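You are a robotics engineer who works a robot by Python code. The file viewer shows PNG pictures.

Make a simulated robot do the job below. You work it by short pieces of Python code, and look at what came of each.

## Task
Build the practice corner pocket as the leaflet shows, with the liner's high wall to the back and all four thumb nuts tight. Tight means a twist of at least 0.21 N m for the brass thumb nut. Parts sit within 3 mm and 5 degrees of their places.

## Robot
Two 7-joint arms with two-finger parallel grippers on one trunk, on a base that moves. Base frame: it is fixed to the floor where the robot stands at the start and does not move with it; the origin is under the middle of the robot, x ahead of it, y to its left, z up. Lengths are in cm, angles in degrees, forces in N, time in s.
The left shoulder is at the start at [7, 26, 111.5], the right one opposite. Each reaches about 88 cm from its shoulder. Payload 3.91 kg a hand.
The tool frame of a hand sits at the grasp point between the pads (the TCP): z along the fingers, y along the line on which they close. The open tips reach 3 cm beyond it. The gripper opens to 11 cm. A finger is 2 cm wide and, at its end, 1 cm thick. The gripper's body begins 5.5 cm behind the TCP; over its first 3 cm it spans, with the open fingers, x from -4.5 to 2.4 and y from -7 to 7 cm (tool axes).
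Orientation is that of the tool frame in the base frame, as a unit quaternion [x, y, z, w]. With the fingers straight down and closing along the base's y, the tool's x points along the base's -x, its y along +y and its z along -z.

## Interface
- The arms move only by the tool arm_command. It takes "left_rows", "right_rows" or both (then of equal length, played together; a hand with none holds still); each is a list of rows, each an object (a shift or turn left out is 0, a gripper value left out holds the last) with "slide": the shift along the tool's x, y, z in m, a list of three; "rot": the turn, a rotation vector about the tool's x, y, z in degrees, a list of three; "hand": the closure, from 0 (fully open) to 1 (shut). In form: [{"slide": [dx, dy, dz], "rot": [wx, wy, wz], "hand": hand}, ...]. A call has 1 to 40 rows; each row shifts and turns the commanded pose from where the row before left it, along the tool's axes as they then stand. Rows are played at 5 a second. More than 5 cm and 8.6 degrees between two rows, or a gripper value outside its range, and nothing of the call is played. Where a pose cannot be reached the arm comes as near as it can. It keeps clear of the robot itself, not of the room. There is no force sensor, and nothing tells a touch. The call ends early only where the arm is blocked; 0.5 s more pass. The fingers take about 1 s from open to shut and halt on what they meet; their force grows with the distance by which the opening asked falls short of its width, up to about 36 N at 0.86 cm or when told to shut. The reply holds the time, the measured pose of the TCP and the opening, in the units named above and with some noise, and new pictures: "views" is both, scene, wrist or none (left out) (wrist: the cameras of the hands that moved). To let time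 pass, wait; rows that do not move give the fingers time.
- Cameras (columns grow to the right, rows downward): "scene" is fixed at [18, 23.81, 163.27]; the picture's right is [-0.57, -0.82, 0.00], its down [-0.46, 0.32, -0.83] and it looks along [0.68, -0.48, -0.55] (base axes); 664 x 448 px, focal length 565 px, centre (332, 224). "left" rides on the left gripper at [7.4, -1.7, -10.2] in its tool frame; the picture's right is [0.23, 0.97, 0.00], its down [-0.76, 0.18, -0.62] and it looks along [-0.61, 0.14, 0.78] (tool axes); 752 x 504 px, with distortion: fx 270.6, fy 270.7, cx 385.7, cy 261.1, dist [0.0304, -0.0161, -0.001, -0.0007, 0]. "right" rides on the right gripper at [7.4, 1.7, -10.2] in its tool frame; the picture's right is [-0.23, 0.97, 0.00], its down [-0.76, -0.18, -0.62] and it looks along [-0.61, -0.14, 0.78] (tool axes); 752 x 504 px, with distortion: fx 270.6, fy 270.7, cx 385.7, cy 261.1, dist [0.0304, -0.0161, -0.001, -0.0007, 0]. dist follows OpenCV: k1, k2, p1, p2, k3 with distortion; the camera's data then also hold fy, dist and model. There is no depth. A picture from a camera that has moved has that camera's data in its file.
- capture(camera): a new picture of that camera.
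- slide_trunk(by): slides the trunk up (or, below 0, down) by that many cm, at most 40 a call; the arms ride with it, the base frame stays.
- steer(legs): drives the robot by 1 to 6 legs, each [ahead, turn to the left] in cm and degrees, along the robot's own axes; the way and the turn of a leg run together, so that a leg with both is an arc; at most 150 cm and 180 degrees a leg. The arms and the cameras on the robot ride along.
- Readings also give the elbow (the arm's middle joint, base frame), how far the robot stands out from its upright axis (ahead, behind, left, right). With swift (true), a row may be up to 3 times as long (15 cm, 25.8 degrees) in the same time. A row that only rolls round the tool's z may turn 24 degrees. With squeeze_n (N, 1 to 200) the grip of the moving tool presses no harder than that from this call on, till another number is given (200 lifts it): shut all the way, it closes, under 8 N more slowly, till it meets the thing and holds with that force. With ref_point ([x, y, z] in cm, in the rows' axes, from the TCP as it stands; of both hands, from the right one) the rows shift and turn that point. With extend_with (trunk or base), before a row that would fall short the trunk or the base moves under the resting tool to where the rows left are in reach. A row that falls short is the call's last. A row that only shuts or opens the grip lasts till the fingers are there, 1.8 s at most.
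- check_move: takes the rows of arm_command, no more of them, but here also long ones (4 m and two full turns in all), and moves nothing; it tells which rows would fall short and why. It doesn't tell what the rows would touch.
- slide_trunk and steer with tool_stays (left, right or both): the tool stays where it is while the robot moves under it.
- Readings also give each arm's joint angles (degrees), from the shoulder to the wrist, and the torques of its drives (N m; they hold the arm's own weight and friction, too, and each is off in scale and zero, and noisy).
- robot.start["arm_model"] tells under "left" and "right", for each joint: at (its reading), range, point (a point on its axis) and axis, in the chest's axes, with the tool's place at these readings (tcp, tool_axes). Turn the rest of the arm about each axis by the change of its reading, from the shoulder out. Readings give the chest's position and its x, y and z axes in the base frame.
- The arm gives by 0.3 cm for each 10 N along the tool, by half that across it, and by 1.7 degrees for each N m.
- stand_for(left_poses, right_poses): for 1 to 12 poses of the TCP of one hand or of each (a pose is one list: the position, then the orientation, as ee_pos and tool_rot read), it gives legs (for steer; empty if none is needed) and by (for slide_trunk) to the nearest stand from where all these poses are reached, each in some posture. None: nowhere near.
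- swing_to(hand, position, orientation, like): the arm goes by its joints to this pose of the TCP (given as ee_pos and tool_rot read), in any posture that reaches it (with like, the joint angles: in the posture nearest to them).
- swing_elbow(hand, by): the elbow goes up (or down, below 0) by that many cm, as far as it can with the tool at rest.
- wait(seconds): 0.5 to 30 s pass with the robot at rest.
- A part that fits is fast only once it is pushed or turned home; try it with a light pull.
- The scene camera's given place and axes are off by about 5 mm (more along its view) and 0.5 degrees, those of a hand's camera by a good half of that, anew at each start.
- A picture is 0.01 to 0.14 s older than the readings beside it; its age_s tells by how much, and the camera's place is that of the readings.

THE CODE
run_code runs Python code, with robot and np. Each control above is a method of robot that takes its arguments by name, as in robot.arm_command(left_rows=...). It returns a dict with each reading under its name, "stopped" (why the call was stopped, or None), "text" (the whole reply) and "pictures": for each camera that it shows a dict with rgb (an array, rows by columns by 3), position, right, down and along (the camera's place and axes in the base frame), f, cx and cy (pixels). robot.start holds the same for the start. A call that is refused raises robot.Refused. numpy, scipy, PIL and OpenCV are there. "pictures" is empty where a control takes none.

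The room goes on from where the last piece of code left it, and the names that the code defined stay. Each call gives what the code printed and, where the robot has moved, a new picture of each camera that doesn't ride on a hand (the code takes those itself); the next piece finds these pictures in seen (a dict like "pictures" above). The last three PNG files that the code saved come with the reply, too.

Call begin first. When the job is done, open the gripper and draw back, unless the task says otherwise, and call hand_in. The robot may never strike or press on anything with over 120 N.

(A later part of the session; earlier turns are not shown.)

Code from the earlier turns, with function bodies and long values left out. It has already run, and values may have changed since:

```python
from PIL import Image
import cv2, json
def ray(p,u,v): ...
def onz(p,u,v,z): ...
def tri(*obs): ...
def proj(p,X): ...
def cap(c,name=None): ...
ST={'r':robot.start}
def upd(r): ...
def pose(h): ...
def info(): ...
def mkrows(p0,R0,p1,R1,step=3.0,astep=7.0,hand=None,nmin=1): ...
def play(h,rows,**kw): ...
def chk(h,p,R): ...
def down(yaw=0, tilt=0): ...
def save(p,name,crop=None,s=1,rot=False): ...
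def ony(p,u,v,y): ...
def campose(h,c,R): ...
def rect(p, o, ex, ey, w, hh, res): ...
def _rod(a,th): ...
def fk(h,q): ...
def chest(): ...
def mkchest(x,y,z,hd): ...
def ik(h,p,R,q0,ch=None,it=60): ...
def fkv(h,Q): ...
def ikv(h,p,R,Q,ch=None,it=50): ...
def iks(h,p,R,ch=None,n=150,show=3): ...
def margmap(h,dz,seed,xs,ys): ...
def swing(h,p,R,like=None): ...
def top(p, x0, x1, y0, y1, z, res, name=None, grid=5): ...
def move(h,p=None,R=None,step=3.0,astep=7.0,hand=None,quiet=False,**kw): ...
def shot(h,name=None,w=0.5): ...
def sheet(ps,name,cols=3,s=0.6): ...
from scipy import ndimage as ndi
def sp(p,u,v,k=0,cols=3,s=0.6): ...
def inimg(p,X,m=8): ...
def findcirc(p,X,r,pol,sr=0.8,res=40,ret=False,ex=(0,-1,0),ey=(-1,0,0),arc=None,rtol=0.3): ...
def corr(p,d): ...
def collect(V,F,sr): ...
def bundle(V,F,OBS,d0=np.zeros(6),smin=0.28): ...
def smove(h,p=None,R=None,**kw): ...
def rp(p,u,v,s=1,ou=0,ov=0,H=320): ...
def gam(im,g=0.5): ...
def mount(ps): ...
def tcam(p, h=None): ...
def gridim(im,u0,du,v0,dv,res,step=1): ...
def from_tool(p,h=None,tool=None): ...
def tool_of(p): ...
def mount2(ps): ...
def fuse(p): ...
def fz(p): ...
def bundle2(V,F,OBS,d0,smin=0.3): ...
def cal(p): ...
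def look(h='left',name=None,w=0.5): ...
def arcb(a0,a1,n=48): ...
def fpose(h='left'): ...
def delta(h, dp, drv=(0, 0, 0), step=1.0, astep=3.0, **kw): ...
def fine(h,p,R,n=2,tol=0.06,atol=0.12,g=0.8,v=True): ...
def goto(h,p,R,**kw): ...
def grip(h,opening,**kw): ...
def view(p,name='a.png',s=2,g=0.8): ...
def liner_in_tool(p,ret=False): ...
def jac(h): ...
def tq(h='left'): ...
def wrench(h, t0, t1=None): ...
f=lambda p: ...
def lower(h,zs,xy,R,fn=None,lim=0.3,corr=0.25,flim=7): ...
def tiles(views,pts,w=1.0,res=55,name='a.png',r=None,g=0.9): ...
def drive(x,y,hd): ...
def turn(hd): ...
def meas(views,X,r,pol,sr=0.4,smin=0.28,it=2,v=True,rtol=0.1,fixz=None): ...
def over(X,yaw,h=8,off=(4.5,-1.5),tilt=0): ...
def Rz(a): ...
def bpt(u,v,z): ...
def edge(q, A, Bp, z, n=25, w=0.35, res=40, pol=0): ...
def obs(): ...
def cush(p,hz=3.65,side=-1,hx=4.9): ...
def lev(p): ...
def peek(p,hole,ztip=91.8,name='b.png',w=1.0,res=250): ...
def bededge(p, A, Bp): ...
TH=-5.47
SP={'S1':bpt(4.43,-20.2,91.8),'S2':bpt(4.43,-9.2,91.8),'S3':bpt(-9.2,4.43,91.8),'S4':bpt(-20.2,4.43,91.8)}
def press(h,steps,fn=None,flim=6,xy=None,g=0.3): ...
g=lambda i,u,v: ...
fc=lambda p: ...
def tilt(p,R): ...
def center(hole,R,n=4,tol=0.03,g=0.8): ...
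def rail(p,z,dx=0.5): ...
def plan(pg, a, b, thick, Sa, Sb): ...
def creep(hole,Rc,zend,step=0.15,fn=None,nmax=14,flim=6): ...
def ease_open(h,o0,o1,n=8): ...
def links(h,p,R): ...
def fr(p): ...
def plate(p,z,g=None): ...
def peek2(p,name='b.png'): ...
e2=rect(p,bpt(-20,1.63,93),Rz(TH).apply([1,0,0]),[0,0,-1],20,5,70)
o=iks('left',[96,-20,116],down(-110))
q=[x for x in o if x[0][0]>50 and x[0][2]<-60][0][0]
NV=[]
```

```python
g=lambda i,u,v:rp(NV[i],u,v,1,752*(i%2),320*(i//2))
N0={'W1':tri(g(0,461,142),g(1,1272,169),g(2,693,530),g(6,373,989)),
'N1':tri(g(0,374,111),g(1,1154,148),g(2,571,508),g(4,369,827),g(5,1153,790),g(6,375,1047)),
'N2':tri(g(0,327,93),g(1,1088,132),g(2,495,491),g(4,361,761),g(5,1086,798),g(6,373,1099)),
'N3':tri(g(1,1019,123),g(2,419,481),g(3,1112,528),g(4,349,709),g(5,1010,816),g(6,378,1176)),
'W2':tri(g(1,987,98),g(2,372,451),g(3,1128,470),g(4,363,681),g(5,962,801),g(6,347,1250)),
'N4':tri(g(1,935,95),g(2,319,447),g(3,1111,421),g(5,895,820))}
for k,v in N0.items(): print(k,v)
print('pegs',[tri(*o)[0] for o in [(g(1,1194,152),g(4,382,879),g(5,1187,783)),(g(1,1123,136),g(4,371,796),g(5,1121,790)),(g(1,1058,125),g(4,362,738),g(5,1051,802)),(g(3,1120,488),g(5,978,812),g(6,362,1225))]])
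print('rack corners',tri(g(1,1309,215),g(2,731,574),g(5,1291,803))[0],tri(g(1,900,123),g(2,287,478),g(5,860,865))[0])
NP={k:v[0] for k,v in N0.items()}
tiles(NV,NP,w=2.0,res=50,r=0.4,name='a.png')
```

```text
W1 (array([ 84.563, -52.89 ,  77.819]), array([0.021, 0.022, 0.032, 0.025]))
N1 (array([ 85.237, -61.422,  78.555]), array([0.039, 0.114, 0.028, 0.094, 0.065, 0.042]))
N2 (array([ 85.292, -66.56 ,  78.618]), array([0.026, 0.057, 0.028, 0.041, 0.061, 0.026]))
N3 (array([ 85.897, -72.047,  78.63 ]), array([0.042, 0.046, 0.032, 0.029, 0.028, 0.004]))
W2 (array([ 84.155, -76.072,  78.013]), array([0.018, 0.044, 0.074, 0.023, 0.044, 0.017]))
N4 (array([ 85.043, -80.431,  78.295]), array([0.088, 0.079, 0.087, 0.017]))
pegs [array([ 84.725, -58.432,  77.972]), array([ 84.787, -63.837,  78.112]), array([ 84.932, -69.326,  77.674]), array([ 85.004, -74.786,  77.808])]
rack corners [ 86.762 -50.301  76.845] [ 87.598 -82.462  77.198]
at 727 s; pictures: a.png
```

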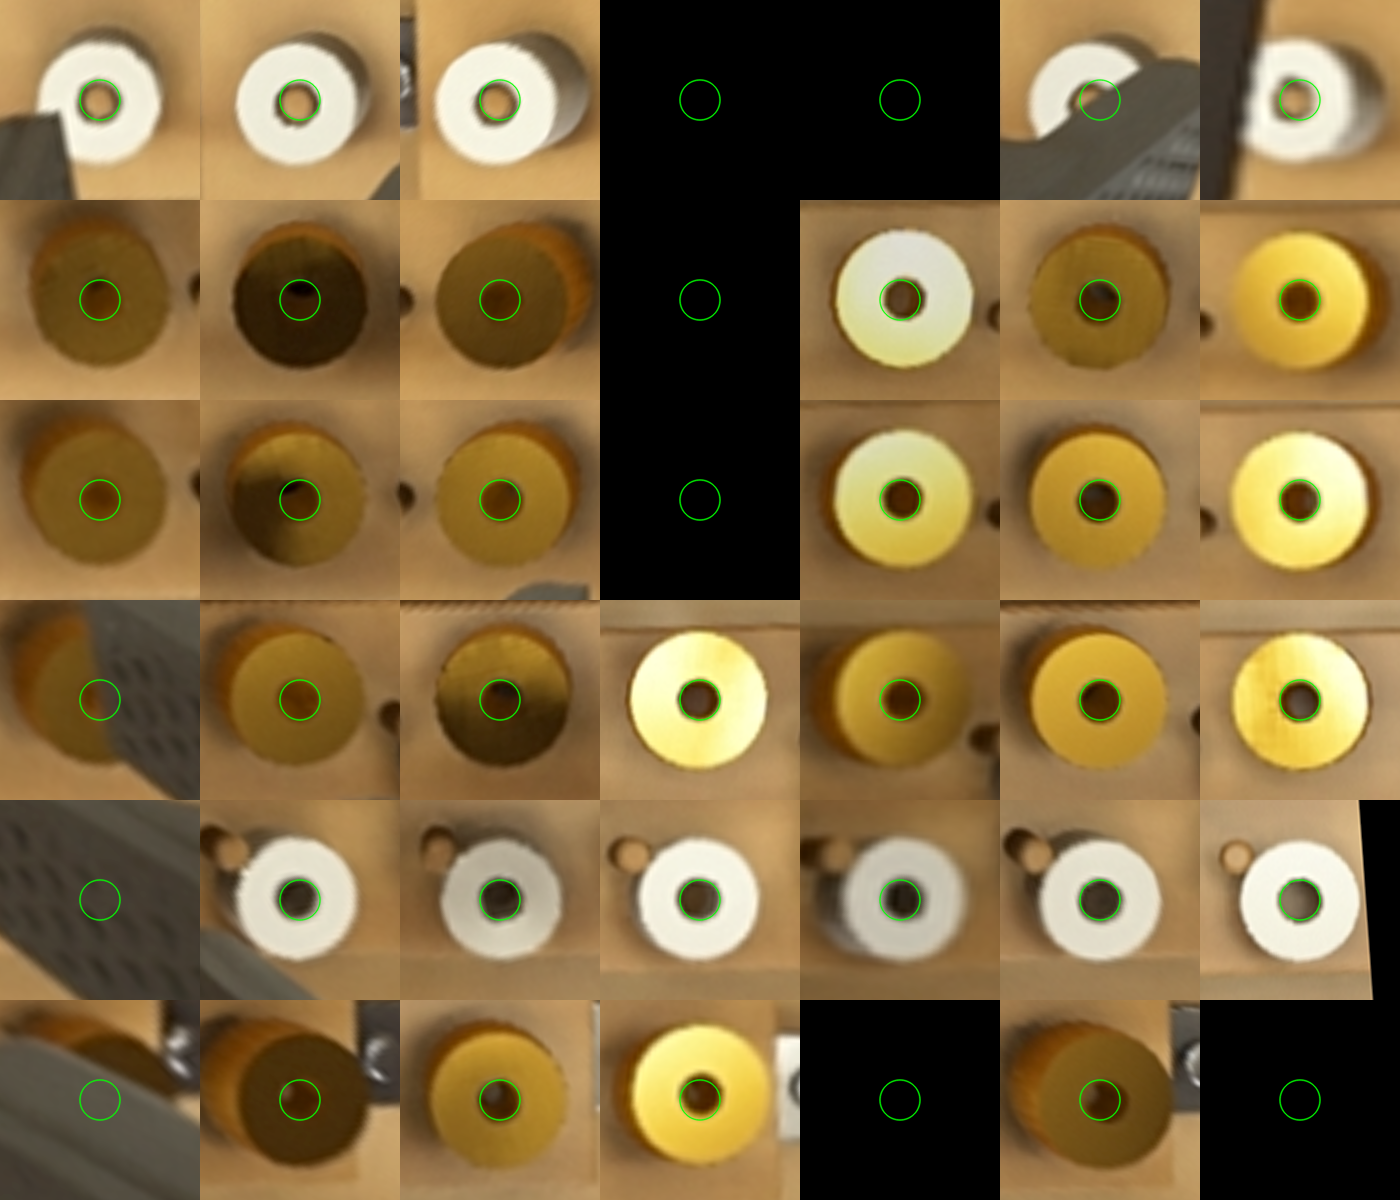

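```python
def disk(q,X,r,rh,sr=0.5,ret=False,res=50):
    # disc with a hole on the plane z of q's frame (x,y axes); joint fit of the hole and the outer edge (far side weighted)
    X=np.array(X,float);w=sr+r+0.3;im=rect(q,X-[w,w,0],[1,0,0],[0,1,0],2*w,2*w,res)
    g=ndi.gaussian_filter(np.log(im.astype(float)+15),(1.2,1.2,0));gy,gx=np.gradient(g,axis=(0,1))
    away=X[:2]-q['position'][:2];a0=np.arctan2(away[1],away[0])
    th1=a0+np.radians(np.linspace(-110,110,50));th2=np.linspace(0,2*np.pi,32,endpoint=False)
    th=np.r_[th1,th2];rr=np.r_[np.full(50,r),np.full(32,rh)]*res;cs,sn=np.cos(th),np.sin(th)
    def sc(cu,cv_):
        u=cu[...,None]+rr*cs;v=cv_[...,None]+rr*sn
        d=sum((ndi.map_coordinates(gx[...,c],[v,u],order=1)*cs+ndi.map_coordinates(gy[...,c],[v,u],order=1)*sn)**2 for c in range(3))
        return (d**0.25).mean(-1)
    c0=w*res-.5;a=np.arange(-sr*res,sr*res+1,1.5);U,W=np.meshgrid(c0+a,c0+a);s=sc(U,W);i=np.unravel_index(s.argmax(),s.shape)
    a=np.arange(-1.5,1.6,.25);U,W=np.meshgrid(U[i]+a,W[i]+a);s=sc(U,W);i=np.unravel_index(s.argmax(),s.shape)
    C=X+[(U[i]-c0)/res,(W[i]-c0)/res,0]
    im=gam(cv2.resize(im,None,fx=2,fy=2,interpolation=cv2.INTER_CUBIC),0.7).copy()
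    for r_ in (r,rh): cv2.circle(im,(int((U[i]*2+.5)*16),int((W[i]*2+.5)*16)),int(r_*res*32),(255,0,0),1,cv2.LINE_AA,4)
    return (C,s[i],im) if ret else C
def seat(p,ztop,r,rh,sr=0.5):
    q,L,M=lev(p);z=p['tool'][0][2]-ztop;ax=L@[0,0,z]
    C,s,im=disk(q,[ax[0],ax[1],z],r,rh,sr,True);return C[:2]-ax[:2],M,im
def approach(X,r,rh,R,ztcp,op=4.2):
    grip('left',op)
    smove('left',[X[0],X[1],X[2]+9],R);goto('left',[X[0],X[1],X[2]+4.5],R,step=2)
    p=look();d,M,im0=seat(p,X[2],r,rh);print('above',d)
    delta('left',M@[*d,0]+[0,0,ztcp+0.5-p['tool'][0][2]],step=1)
    for i in range(6):
        p=look(w=0);d,M,im=seat(p,X[2],r,rh);dz=ztcp-p['tool'][0][2];ea=np.degrees((R*p['tool'][1].inv()).as_rotvec())*[1,1,0]
        print(p['tool'][0],d.round(3),tilt(p,R))
        if np.abs(d).max()<0.045 and abs(dz)<0.08 and np.abs(ea).max()<0.35: break
        delta('left',M@[*(d*0.8),0]+[0,0,dz*0.8],ea*0.5*(np.abs(ea)>0.2))
    return p,im0,im
R=down(-200);NP['W1'][2]=77.92
p,im0,im=approach(NP['W1'],1.2,0.43,R,80.35);sheet([im0,im],'b.png',2,1.0);view(p,'a.png');print(p['q'])
```

```text
opening 4.2
at [ 84.531 -52.963  82.445] err [-0.032 -0.073  0.025] ang [0.099 0.086 0.301]
above [ 0.015 -0.065]
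[ 84.606 -52.864  80.982] [-0.07  0.09] [0.15 0.14 0.34]
[ 84.338 -52.924  80.46 ] [ 0.085 -0.1  ] [0.17 0.15 0.33]
[ 84.393 -52.903  80.319] [ 0.045 -0.03 ] [0.11 0.16 0.37]
[ 84.569 -52.854  80.286] [-0.07  0.07] [0.14 0.09 0.32]
[ 84.522 -52.928  80.385] [-0.07  -0.025] [0.17 0.16 0.45]
[ 84.522 -52.936  80.39 ] [-0.065 -0.035] [0.17 0.16 0.38]
[53.3, 21.1, -123.8, 112.4, -56.3, -48.7, 16.7]
at 738 s; pictures: scene, b.png, a.png
```

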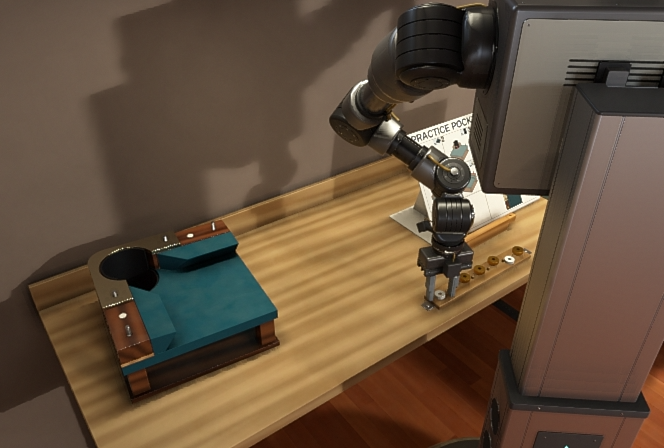

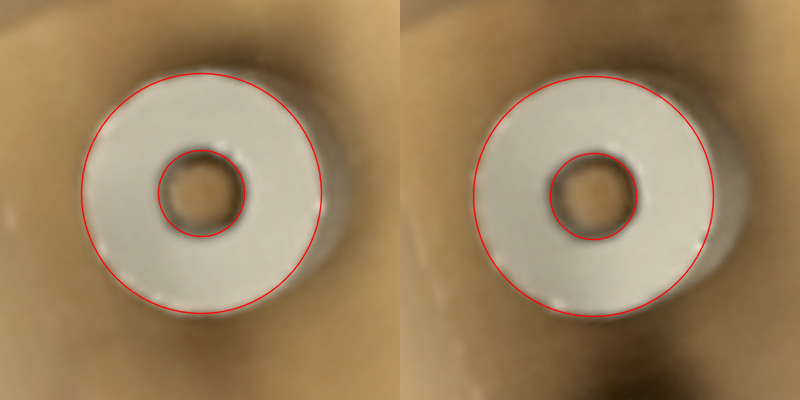

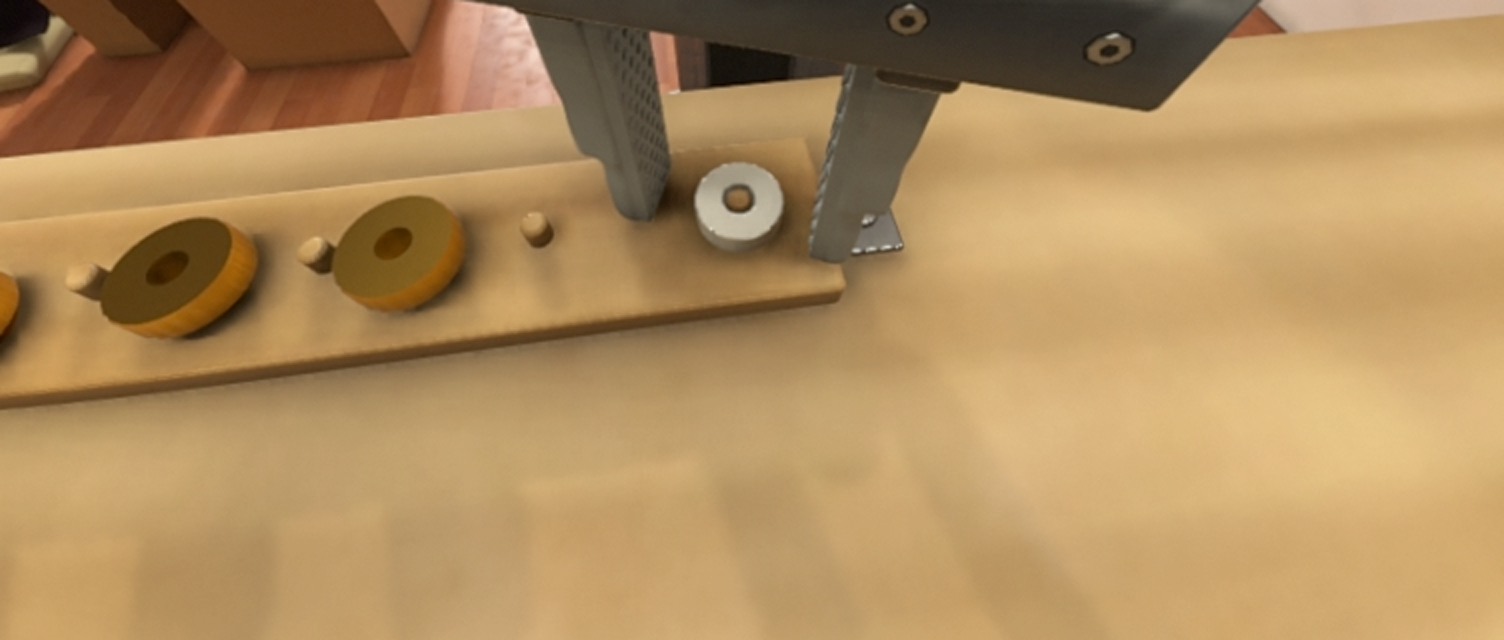

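```python
delta('left',[0,0,-0.1]);grip('left',2.8);grip('left',1.9)
p=look();pg=p;wz=p['tool'][0][2]-77.92
def held(p,z,r,rh): return disk(tcam(p),[0,0,z],r,rh,0.4)
print(p['tool'][0],tilt(p,R),wz,held(p,wz,1.2,.43));t0=tq()
delta('left',[0,0,1.2],step=0.4);p=look();print(held(p,wz,1.2,.43),wrench('left',t0).round(1))
delta('left',[0,0,6],step=2);p=look();print(held(p,wz,1.2,.43));view(p,'a.png')
```

```text
opening 2.85
opening 2.27
[ 84.441 -52.871  80.175] [0.15 0.09 0.32] 2.2552337679102124 [0.11  0.04  2.255]
[0.105 0.05  2.255] [-1.  -0.6  0.4  0.2 -0.2 -0. ]
[0.09  0.035 2.255]
at 745 s; pictures: scene, a.png
```

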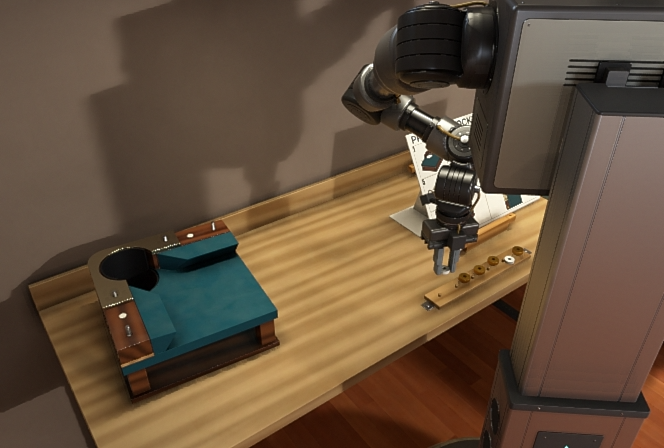

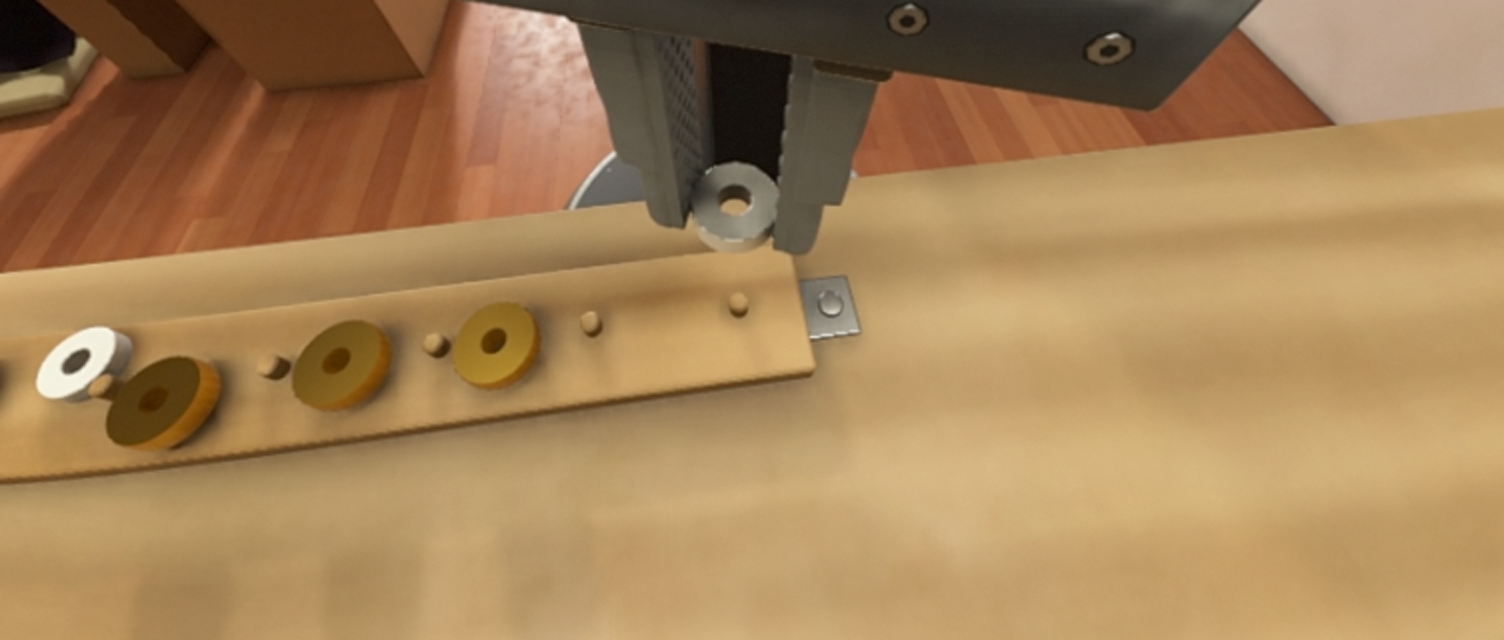

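```python
def to_assembly(hd=-17):
    smove('left',[92,-54,92],down(-190));smove('left',[103,-48,104],down(-190));turn(hd);upd(robot.slide_trunk(by=132-chest()[0][2]))
def stud_top(p,S):
    q,L,M=lev(p);c=M.T@(S-p['tool'][0]);C,r,s,im=findcirc(q,c,0.3,0,sr=0.3,rtol=0.05,res=80,ret=True,ex=(1,0,0),ey=(0,1,0));return p['tool'][0]+M@C,s,im
to_assembly()
for k in SP: SP[k][2]=91.88
Rc=down(-150);hole=np.array([0.1,0.04,3.0]);S=SP['S4']
tgt=S-Rc.apply(hole)
smove('left',tgt+[0,0,5],Rc);print(ST['r']['left_joint angles'])
goto('left',tgt+[0,0,3.0],Rc);p=look();print(stud_top(p,S)[:2],S);view(p,'a.png')
t,R=fpose();delta('left',(tgt+[0,0,0.3]-t)*[.6,.6,1],np.degrees((Rc*R.inv()).as_rotvec())*0.5,step=0.7)
p=look();print(p['tool'][0]-tgt,tilt(p,Rc),held(p,wz,1.2,.43),peek(p,hole,91.88)[:2])
```

```text
left [ 97.73 -29.9  104.28] [0.993, 0.116, 0.002, 0.003] open 2.27 q [92.8, 54.2, -116.3, 138.7, -72.2, -17.0, 21.3] elb [102.26, -7.86, 138.0]
right [ 83.14 -91.06 117.93] [0.493, 0.87, 0.002, 0.003] open 11.01 q [125.1, 45.6, -124.8, 141.0, -66.3, 8.5, -137.7] elb [71.46, -109.79, 153.34]
t 749.4 base [55.87, -51.66, -16.4] chest [56.12, -51.88, 138.45] out [42.6, 28.4, 62.4, 59.3] stopped None
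[79.5, 101.7, -96.1, 86.8, -73.7, 3.2, -58.3]
at [98.732 11.508 98.078] err [-0.186 -0.012  0.198] ang [-0.187  0.06  -0.06 ]
(array([98.927, 11.465, 91.88 ]), np.float64(0.236217980812586)) [99.024 11.535 91.88 ]
[-0.075 -0.177  0.277] [ 0.21 -0.08 -0.15] [0.12  0.02  2.255] (array([-0.334,  0.083,  0.277]), np.float64(0.26910106714344784))
at 758 s; pictures: scene, a.png, b.png
```

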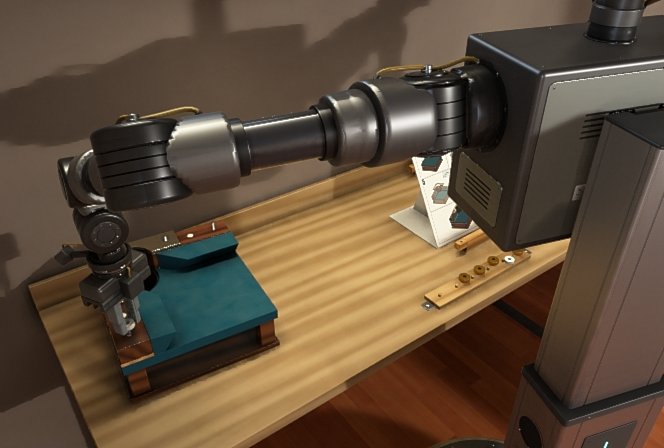

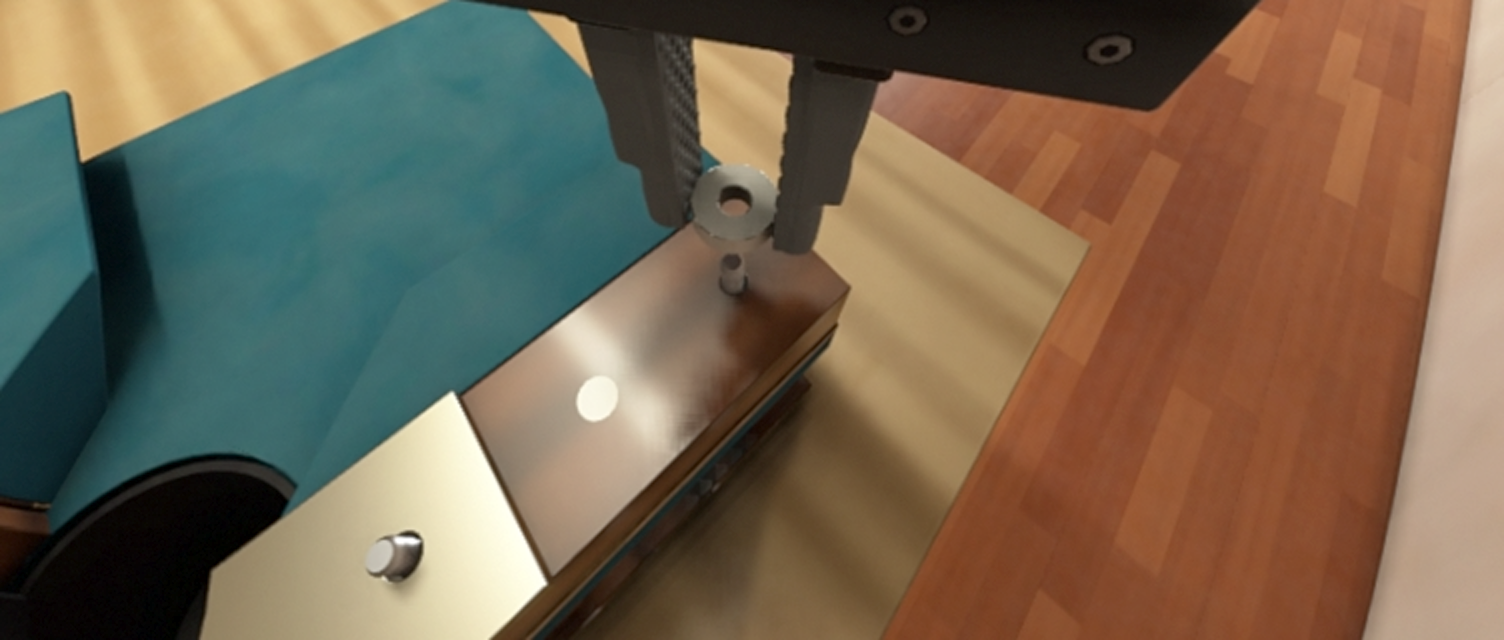

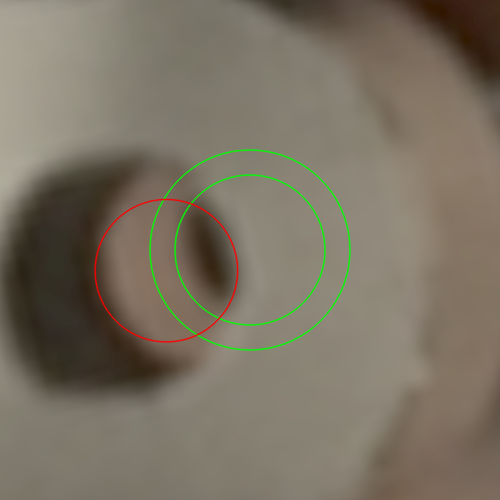

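```python
delta('left',lev(p)[2]@[0.05,-0.05,0]);p=look();t0=tq();print(p['tool'][0]-tgt)
ims=[]
for i in range(6):
    delta('left',[0,0,-0.2]);p=look(w=0);w=wrench('left',t0)
    d=peek(p,hole,91.88)[0];ims.append(np.array(Image.open('b.png')))
    print(p['tool'][0]-tgt,tilt(p,Rc),'W',w.round(1),d[:2],held(p,wz,1.2,.43))
    if w[2]<-5: break
sheet(ims,'b.png',3,0.8)
```

```text
[-0.149 -0.144  0.279]
[-0.114 -0.109  0.097] [ 0.38 -0.19 -0.05] W [-4.  -2.7 -1.1  0.4 -0.9  0. ] [-0.242  0.055] [0.12  0.015 2.255]
[-0.082 -0.053 -0.172] [ 0.19 -0.09 -0.14] W [-1.2 -0.7  0.6  0.1 -0.1  0.1] [-0.099  0.033] [0.12  0.015 2.255]
[-0.017 -0.126 -0.39 ] [ 0.28 -0.03 -0.1 ] W [-2.  -2.4  1.6  0.5 -0.4  0. ] [-0.021 -0.006] [0.125 0.015 2.255]
[ 0.025 -0.177 -0.462] [ 0.18 -0.15 -0.12] W [-1.4 -0.8  0.2  0.3 -0.3  0. ] [-0.234  0.14 ] [0.125 0.015 2.255]
[-0.044 -0.081 -0.65 ] [ 0.17 -0.09 -0.15] W [-1.3 -0.4  0.3  0.  -0.3 -0. ] [-0.176 -0.102] [0.13  0.02  2.255]
[-0.017 -0.005 -0.856] [ 0.18 -0.09 -0.13] W [-2.3 -0.9  0.4  0.2 -0.6  0. ] [-0.106  0.04 ] [0.11  0.005 2.255]
at 763 s; pictures: scene, b.png
```

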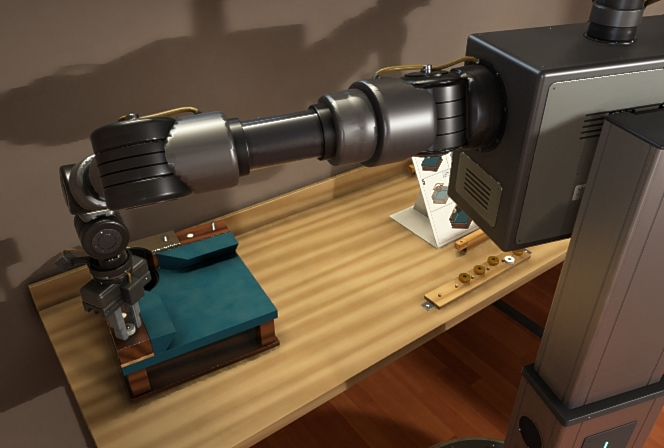

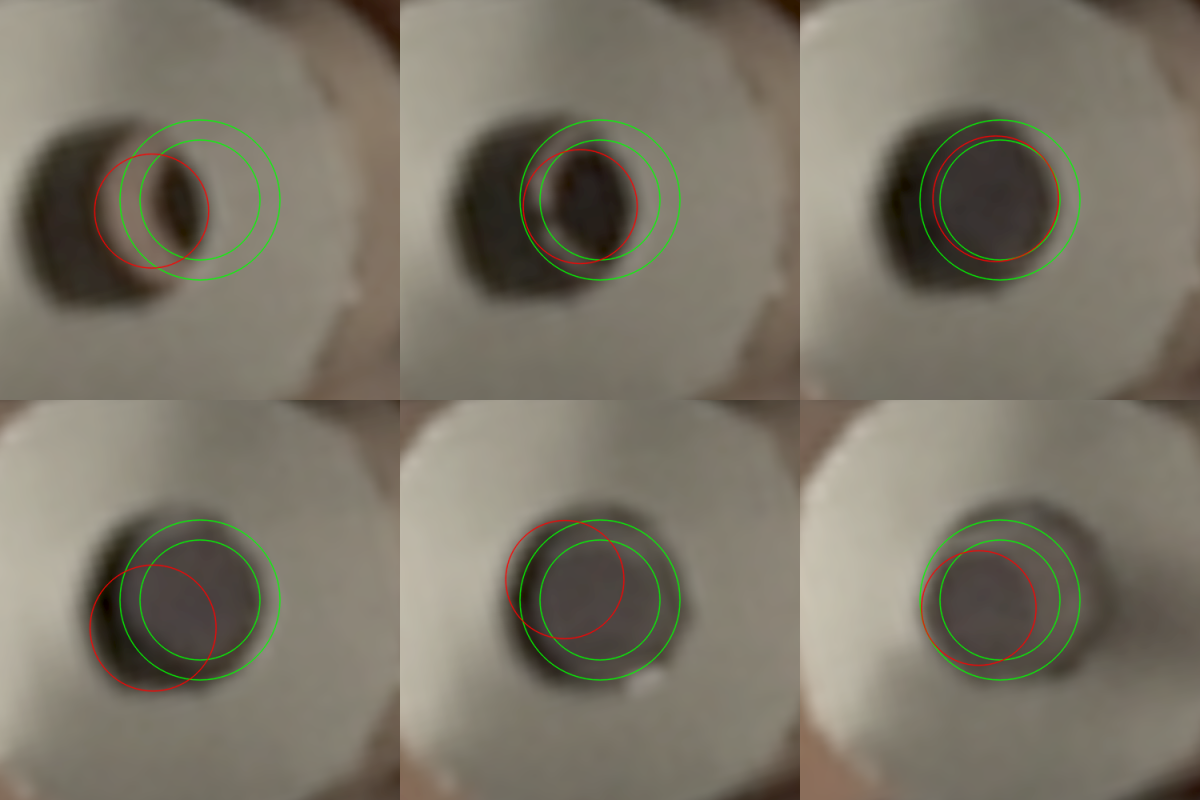

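```python
delta('left',lev(p)[2]@[-0.06,0.02,0])
p=press('left',[.3,.25,.15,.15,.12,.12,.12],lambda p:held(p,wz,1.2,.43),flim=4)
delta('left',[0,0,0.15]);grip('left',4.2)
vs=[look()];view(vs[0],'a.png');delta('left',[0,0,5],step=1.5);vs.append(look())
smove('left',R=down(-60));vs.append(look())
def meas_disk(vs,X,r,rh):
    X=np.array(X,float)
    for it in range(2):
        o=[(v,*proj(v,disk(v,X,r,rh,0.4))) for v in vs];X,e=tri(*o)
    return X,e
print(meas_disk(vs,[*S[:2],90.8],1.2,0.43))
```

```text
[98.881 11.47  93.714] lag 0.12 W [ 1.5  1.2 -1.1 -0.4  0.4 -0.1] [ 0.12  -0.005  2.255]
[98.857 11.437 93.307] lag -0.03 W [ 0.4 -0.2  0.1  0.   0.1 -0. ] [0.13  0.01  2.255]
[98.83  11.528 93.21 ] lag 0.02 W [ 1.8  0.9 -0.7 -0.3  0.5 -0.1] [0.115 0.005 2.255]
[98.84  11.527 93.208] lag 0.17 W [ 2.9  2.1 -4.8 -0.5  0.8 -0.1] [0.115 0.    2.255]
contact
opening 4.19
(array([98.991, 11.498, 90.932]), array([0.058, 0.031, 0.044]))
at 772 s; pictures: scene, a.png
```

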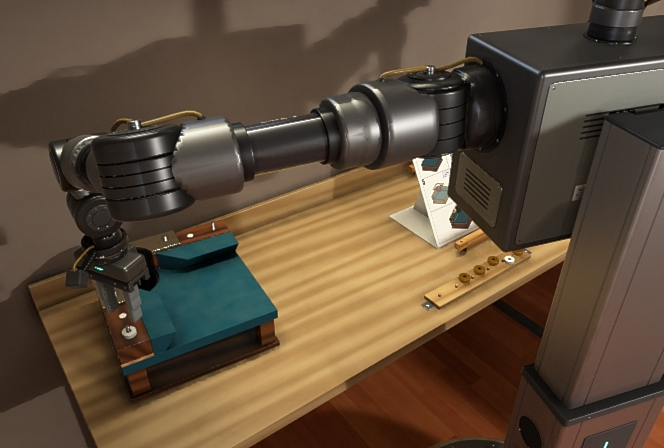

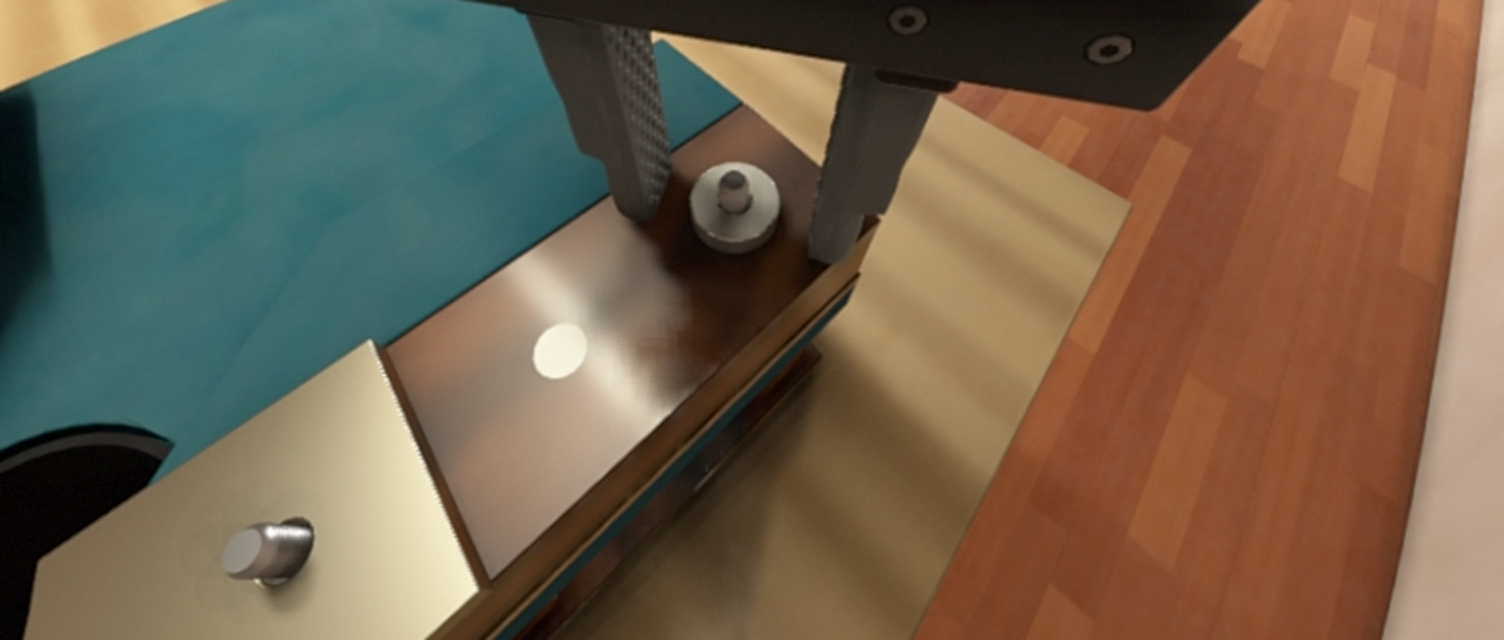

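```python
print('dot',end=' ');meas(vs,[104.5,11.0,90.1],0.67,1)
grip('left',9)
R=down(75,42);smove('left',[100,4,102],down(0));smove('left',[100,4,102],down(75));smove('left',[100.5,6,99.5],R);smove('left',[100.5,6,96.5],R,step=1.5);p=look(name='side2');print(p['position'],p['q'])
view(p,'a.png')
e2=rect(p,bpt(-24,3.25,93),Rz(TH).apply([1,0,0]),[0,0,-1],14,4,100)
Image.fromarray(gridim(gam(e2,.7),-24,1,93,-1,100)).save('b.png')
```

```text
dot [104.425  10.961  90.1  ] n 1 res [0.] r 0.624
opening 8.99
Traceback (most recent call last):
  File "code104", line 4, in <module>
    R=down(75,42);smove('left',[100,4,102],down(0));smove('left',[100,4,102],down(75));smove('left',[100.5,6,99.5],R);smove('left',[100.5,6,96.5],R,step=1.5);p=look(name='side2');print(p['position'],p['q'])
                                                    ~~~~~^^^^^^^^^^^^^^^^^^^^^^^^^^^^^
  File "code27", line 5, in smove
    if 'every row' not in t: raise RuntimeError(t)
                             ^^^^^^^^^^^^^^^^^^^^^
RuntimeError: left hand would fall short: row 8 (row 8: joint 5, 7 at its end (1 is at the shoulder); short by 0.1 cm and 10.0 degrees; another posture of the arm reaches the last pose; with extend_with the robot looks for a place from which the rows are in reach)
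at 776 s; pictures: scene
```

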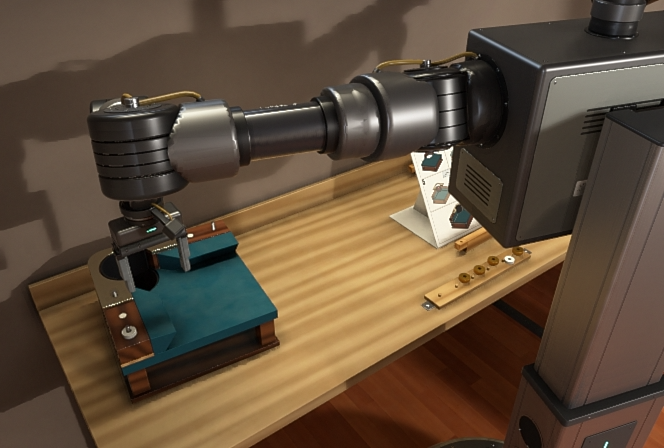

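```python
R=down(15,38);smove('left',[95.5,8.5,102],down(10));smove('left',[95.5,8.5,99.5],R);smove('left',[95.5,8.5,95.8],R,step=1.5);p=look(name='side2');print(p['position'],p['q'])
view(p,'a.png')
e2=rect(p,bpt(-21.3,9,93),Rz(TH).apply([0,-1,0]),[0,0,-1],10,5,130)
Image.fromarray(gridim(gam(e2,.7),9,-1,93,-1,130)).save('b.png')
```

```text
[84.201  3.889 99.567] [85.0, 123.6, -127.1, 114.5, -11.4, -20.5, 95.2]
at 781 s; pictures: scene, a.png, b.png
```

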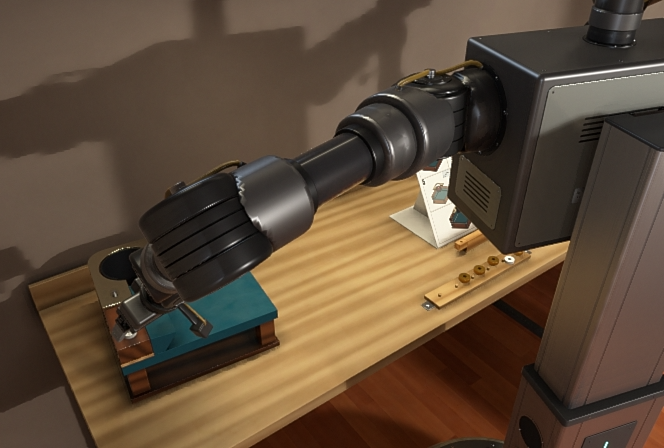

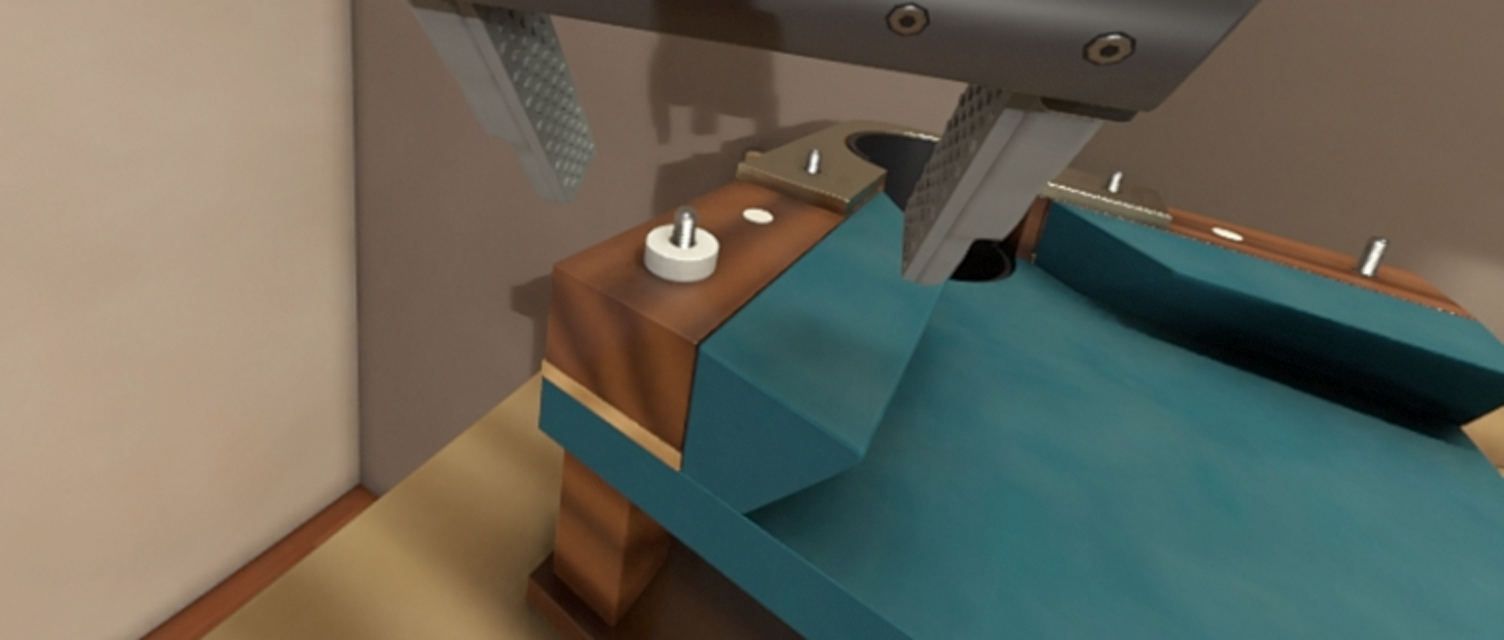

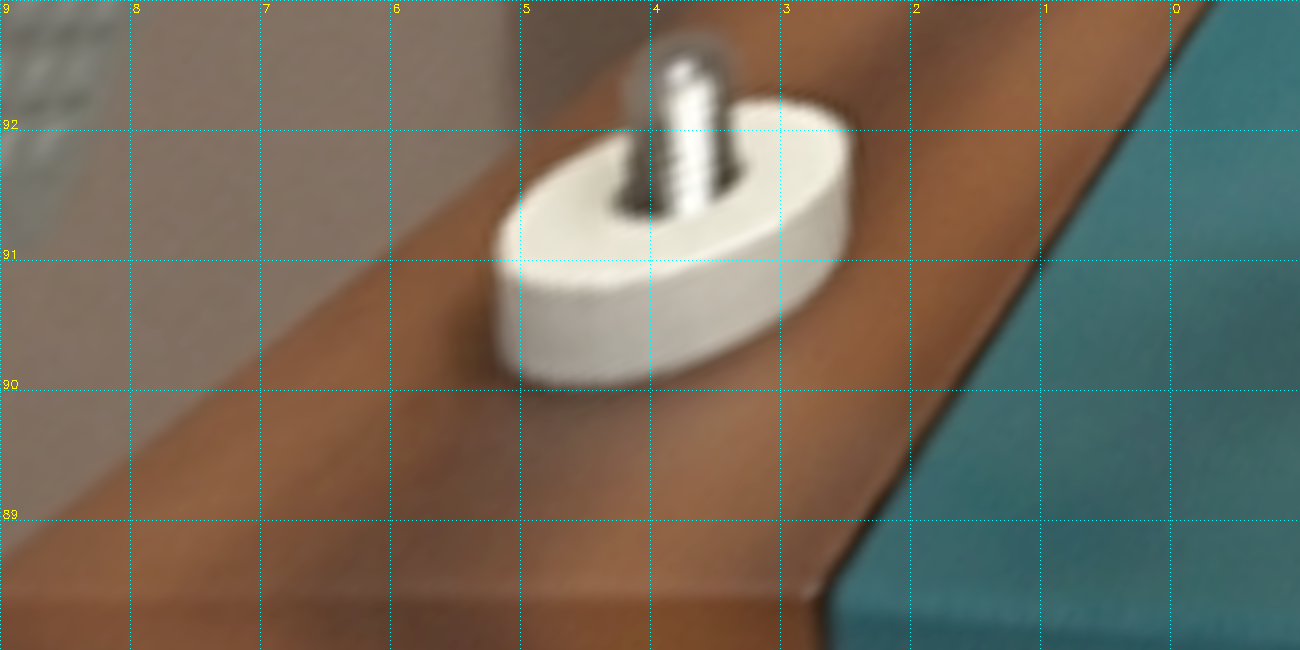

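```python
smove('left',[96,8.5,101],R,step=2);smove('left',[100,5,101],down(0));print(ST['r']['left_joint angles'])
def to_rack(hd=-42):
    smove('left',[106,-8,101],down(-90));smove('left',[104,-28,102],down(-160));print(ST['r']['left_joint angles'])
    assert ST['r']['left_joint angles'][0]>40
    upd(robot.slide_trunk(by=138.3-chest()[0][2]));turn(hd);smove('left',[96,-58,96],down(-180))
to_rack()
NP['W2'][2]=77.97
R=down(-123.4)   # fingers close along -33.4 deg, the peg lies on the tool's +x side
p,im0,im=approach(NP['W2'],1.2,0.43,R,80.3,op=3.8);sheet([im0,im],'b.png',2,1.0);view(p,'a.png');print(p['q'])
```

```text
[59.9, 101.1, -77.1, 101.2, -72.5, 2.1, 107.8]
[99.4, 58.1, -114.9, 128.5, -73.8, -6.2, 14.8]
left [109.47 -51.13 106.93] [0.999, -0.055, -0.001, -0.002] open 8.99 q [100.1, 58.0, -115.3, 128.7, -73.7, -5.9, 15.0] elb [116.06, -29.83, 140.51]
right [ 63.22 -98.89 116.65] [0.676, 0.737, 0.003, 0.003] open 11.01 q [123.8, 45.5, -125.0, 140.8, -66.2, 7.0, -137.8] elb [45.03, -110.87, 152.16]
t 792.8 base [56.18, -51.86, -42.4] chest [56.23, -51.85, 137.86] out [46.1, 28.4, 63.9, 59.3] stopped None
opening 3.79
at [ 84.032 -76.082  82.479] err [-0.123 -0.009  0.009] ang [ 0.226 -0.066 -0.179]
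above [0.06  0.075]
[ 84.239 -76.241  80.931] [0.04  0.025] [ 0.15 -0.12 -0.16]
[ 84.218 -76.169  80.374] [ 0.06 -0.13] [ 0.18 -0.09 -0.21]
[ 84.291 -76.056  80.233] [-0.115 -0.08 ] [ 0.15 -0.08 -0.17]
[ 84.049 -76.062  80.335] [0.01  0.045] [ 0.17 -0.07 -0.17]
[ 84.163 -76.221  80.243] [ 0.055 -0.03 ] [ 0.15 -0.05 -0.16]
[ 84.17  -76.217  80.254] [ 0.06 -0.04] [ 0.14 -0.06 -0.15]
[59.7, -2.3, -114.6, 78.1, -61.3, -25.0, 89.6]
at 806 s; pictures: scene, b.png, a.png
```

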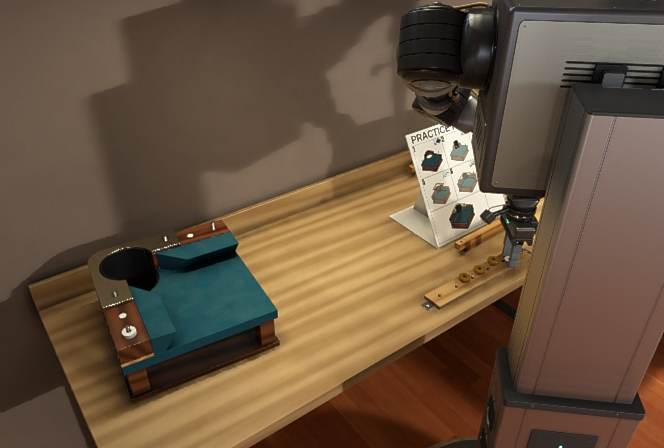

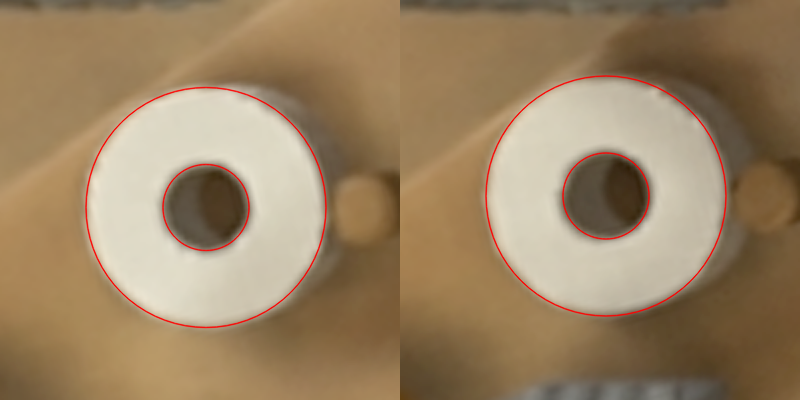

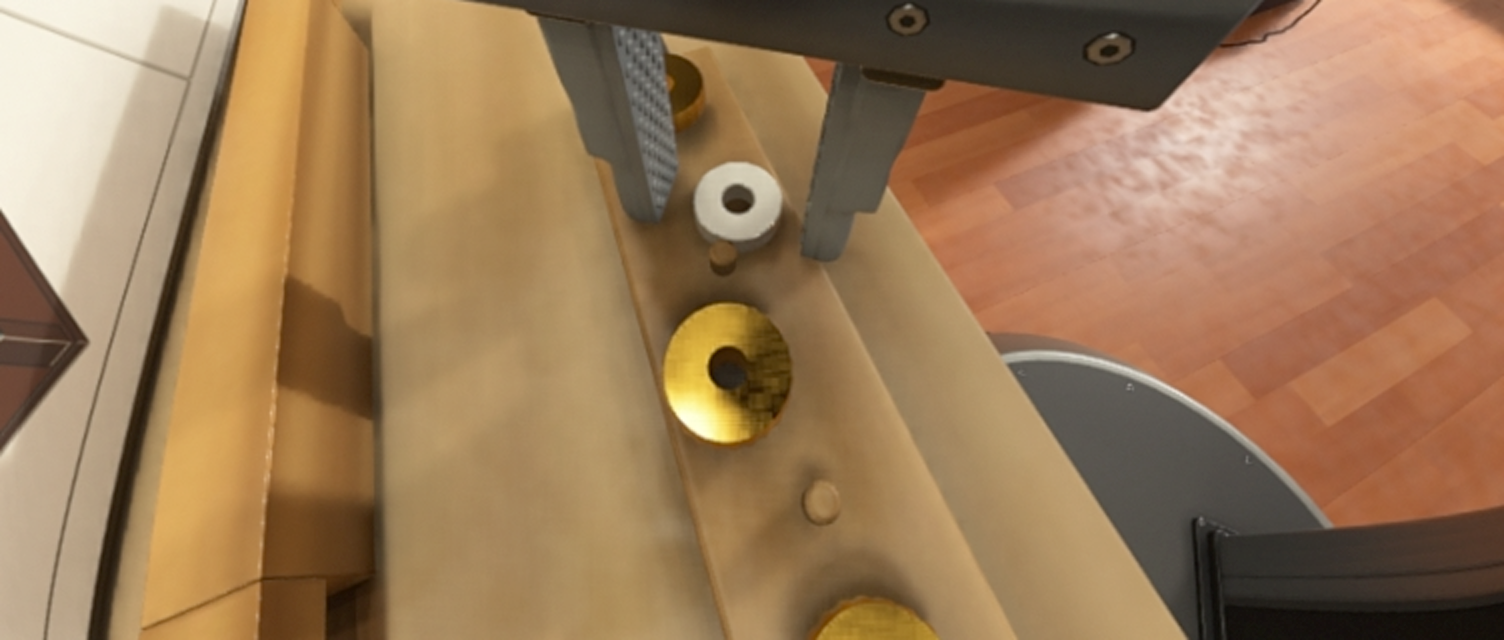

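```python
grip('left',2.8);grip('left',1.9)
p=look();wz=p['tool'][0][2]-77.95;print(p['tool'][0],tilt(p,R),wz,held(p,wz,1.2,.43))
delta('left',[0,0,1.2],step=0.4);p=look();print(held(p,wz,1.2,.43))
delta('left',[0,0,7],step=2);p=look();hh=held(p,wz,1.2,.43);print(hh);assert np.abs(hh[:2]).max()<0.25
to_assembly()
Rc=down(-150);hole=np.array([hh[0],hh[1],wz+0.77]);S=SP['S1']
tgt=S-Rc.apply(hole)
smove('left',tgt+[0,0,5],Rc);print(ST['r']['left_joint angles'])
goto('left',tgt+[0,0,3.0],Rc);p=look();print(stud_top(p,S)[:2],S);view(p,'a.png')
t,R=fpose();delta('left',(tgt+[0,0,0.3]-t)*[.6,.6,1],np.degrees((Rc*R.inv()).as_rotvec())*0.5,step=0.7)
p=look();print(p['tool'][0]-tgt,tilt(p,Rc),held(p,wz,1.2,.43),peek(p,hole,91.88)[:2])
```

```text
opening 2.79
opening 2.29
[ 84.131 -76.081  80.354] [ 0.11 -0.16  0.31] 2.4040721878292146 [-0.075  0.015  2.404]
[-0.075  0.015  2.404]
[-0.07   0.01   2.404]
left [ 96.81 -28.23 104.09] [0.99, 0.14, -0.001, -0.004] open 2.29 q [95.5, 56.6, -119.5, 140.8, -71.5, -16.8, 23.5] elb [101.29, -6.67, 138.48]
right [ 82.97 -91.24 116.59] [0.495, 0.869, 0.002, 0.002] open 11.01 q [123.9, 45.6, -124.9, 140.8, -66.3, 7.2, -137.9] elb [71.41, -109.88, 152.02]
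t 817.7 base [56.53, -51.93, -16.8] chest [56.22, -51.98, 137.78] out [42.6, 28.4, 63.5, 59.3] stopped None
[97.4, 57.4, -117.3, 77.5, -70.5, 8.5, -22.5]
at [121.187 -15.3    98.007] err [-0.063 -0.014 -0.047] ang [-0.025  0.181  0.067]
(array([121.137, -15.362,  91.88 ]), np.float64(0.32732839971245214)) [121.194 -15.33   91.88 ]
[-0.049  0.06   0.259] [-0.31 -0.08 -0.4 ] [-0.05   0.02   2.404] (array([-0.356,  0.179,  0.259]), np.float64(0.23204848469817946))
at 826 s; pictures: scene, a.png, b.png
```

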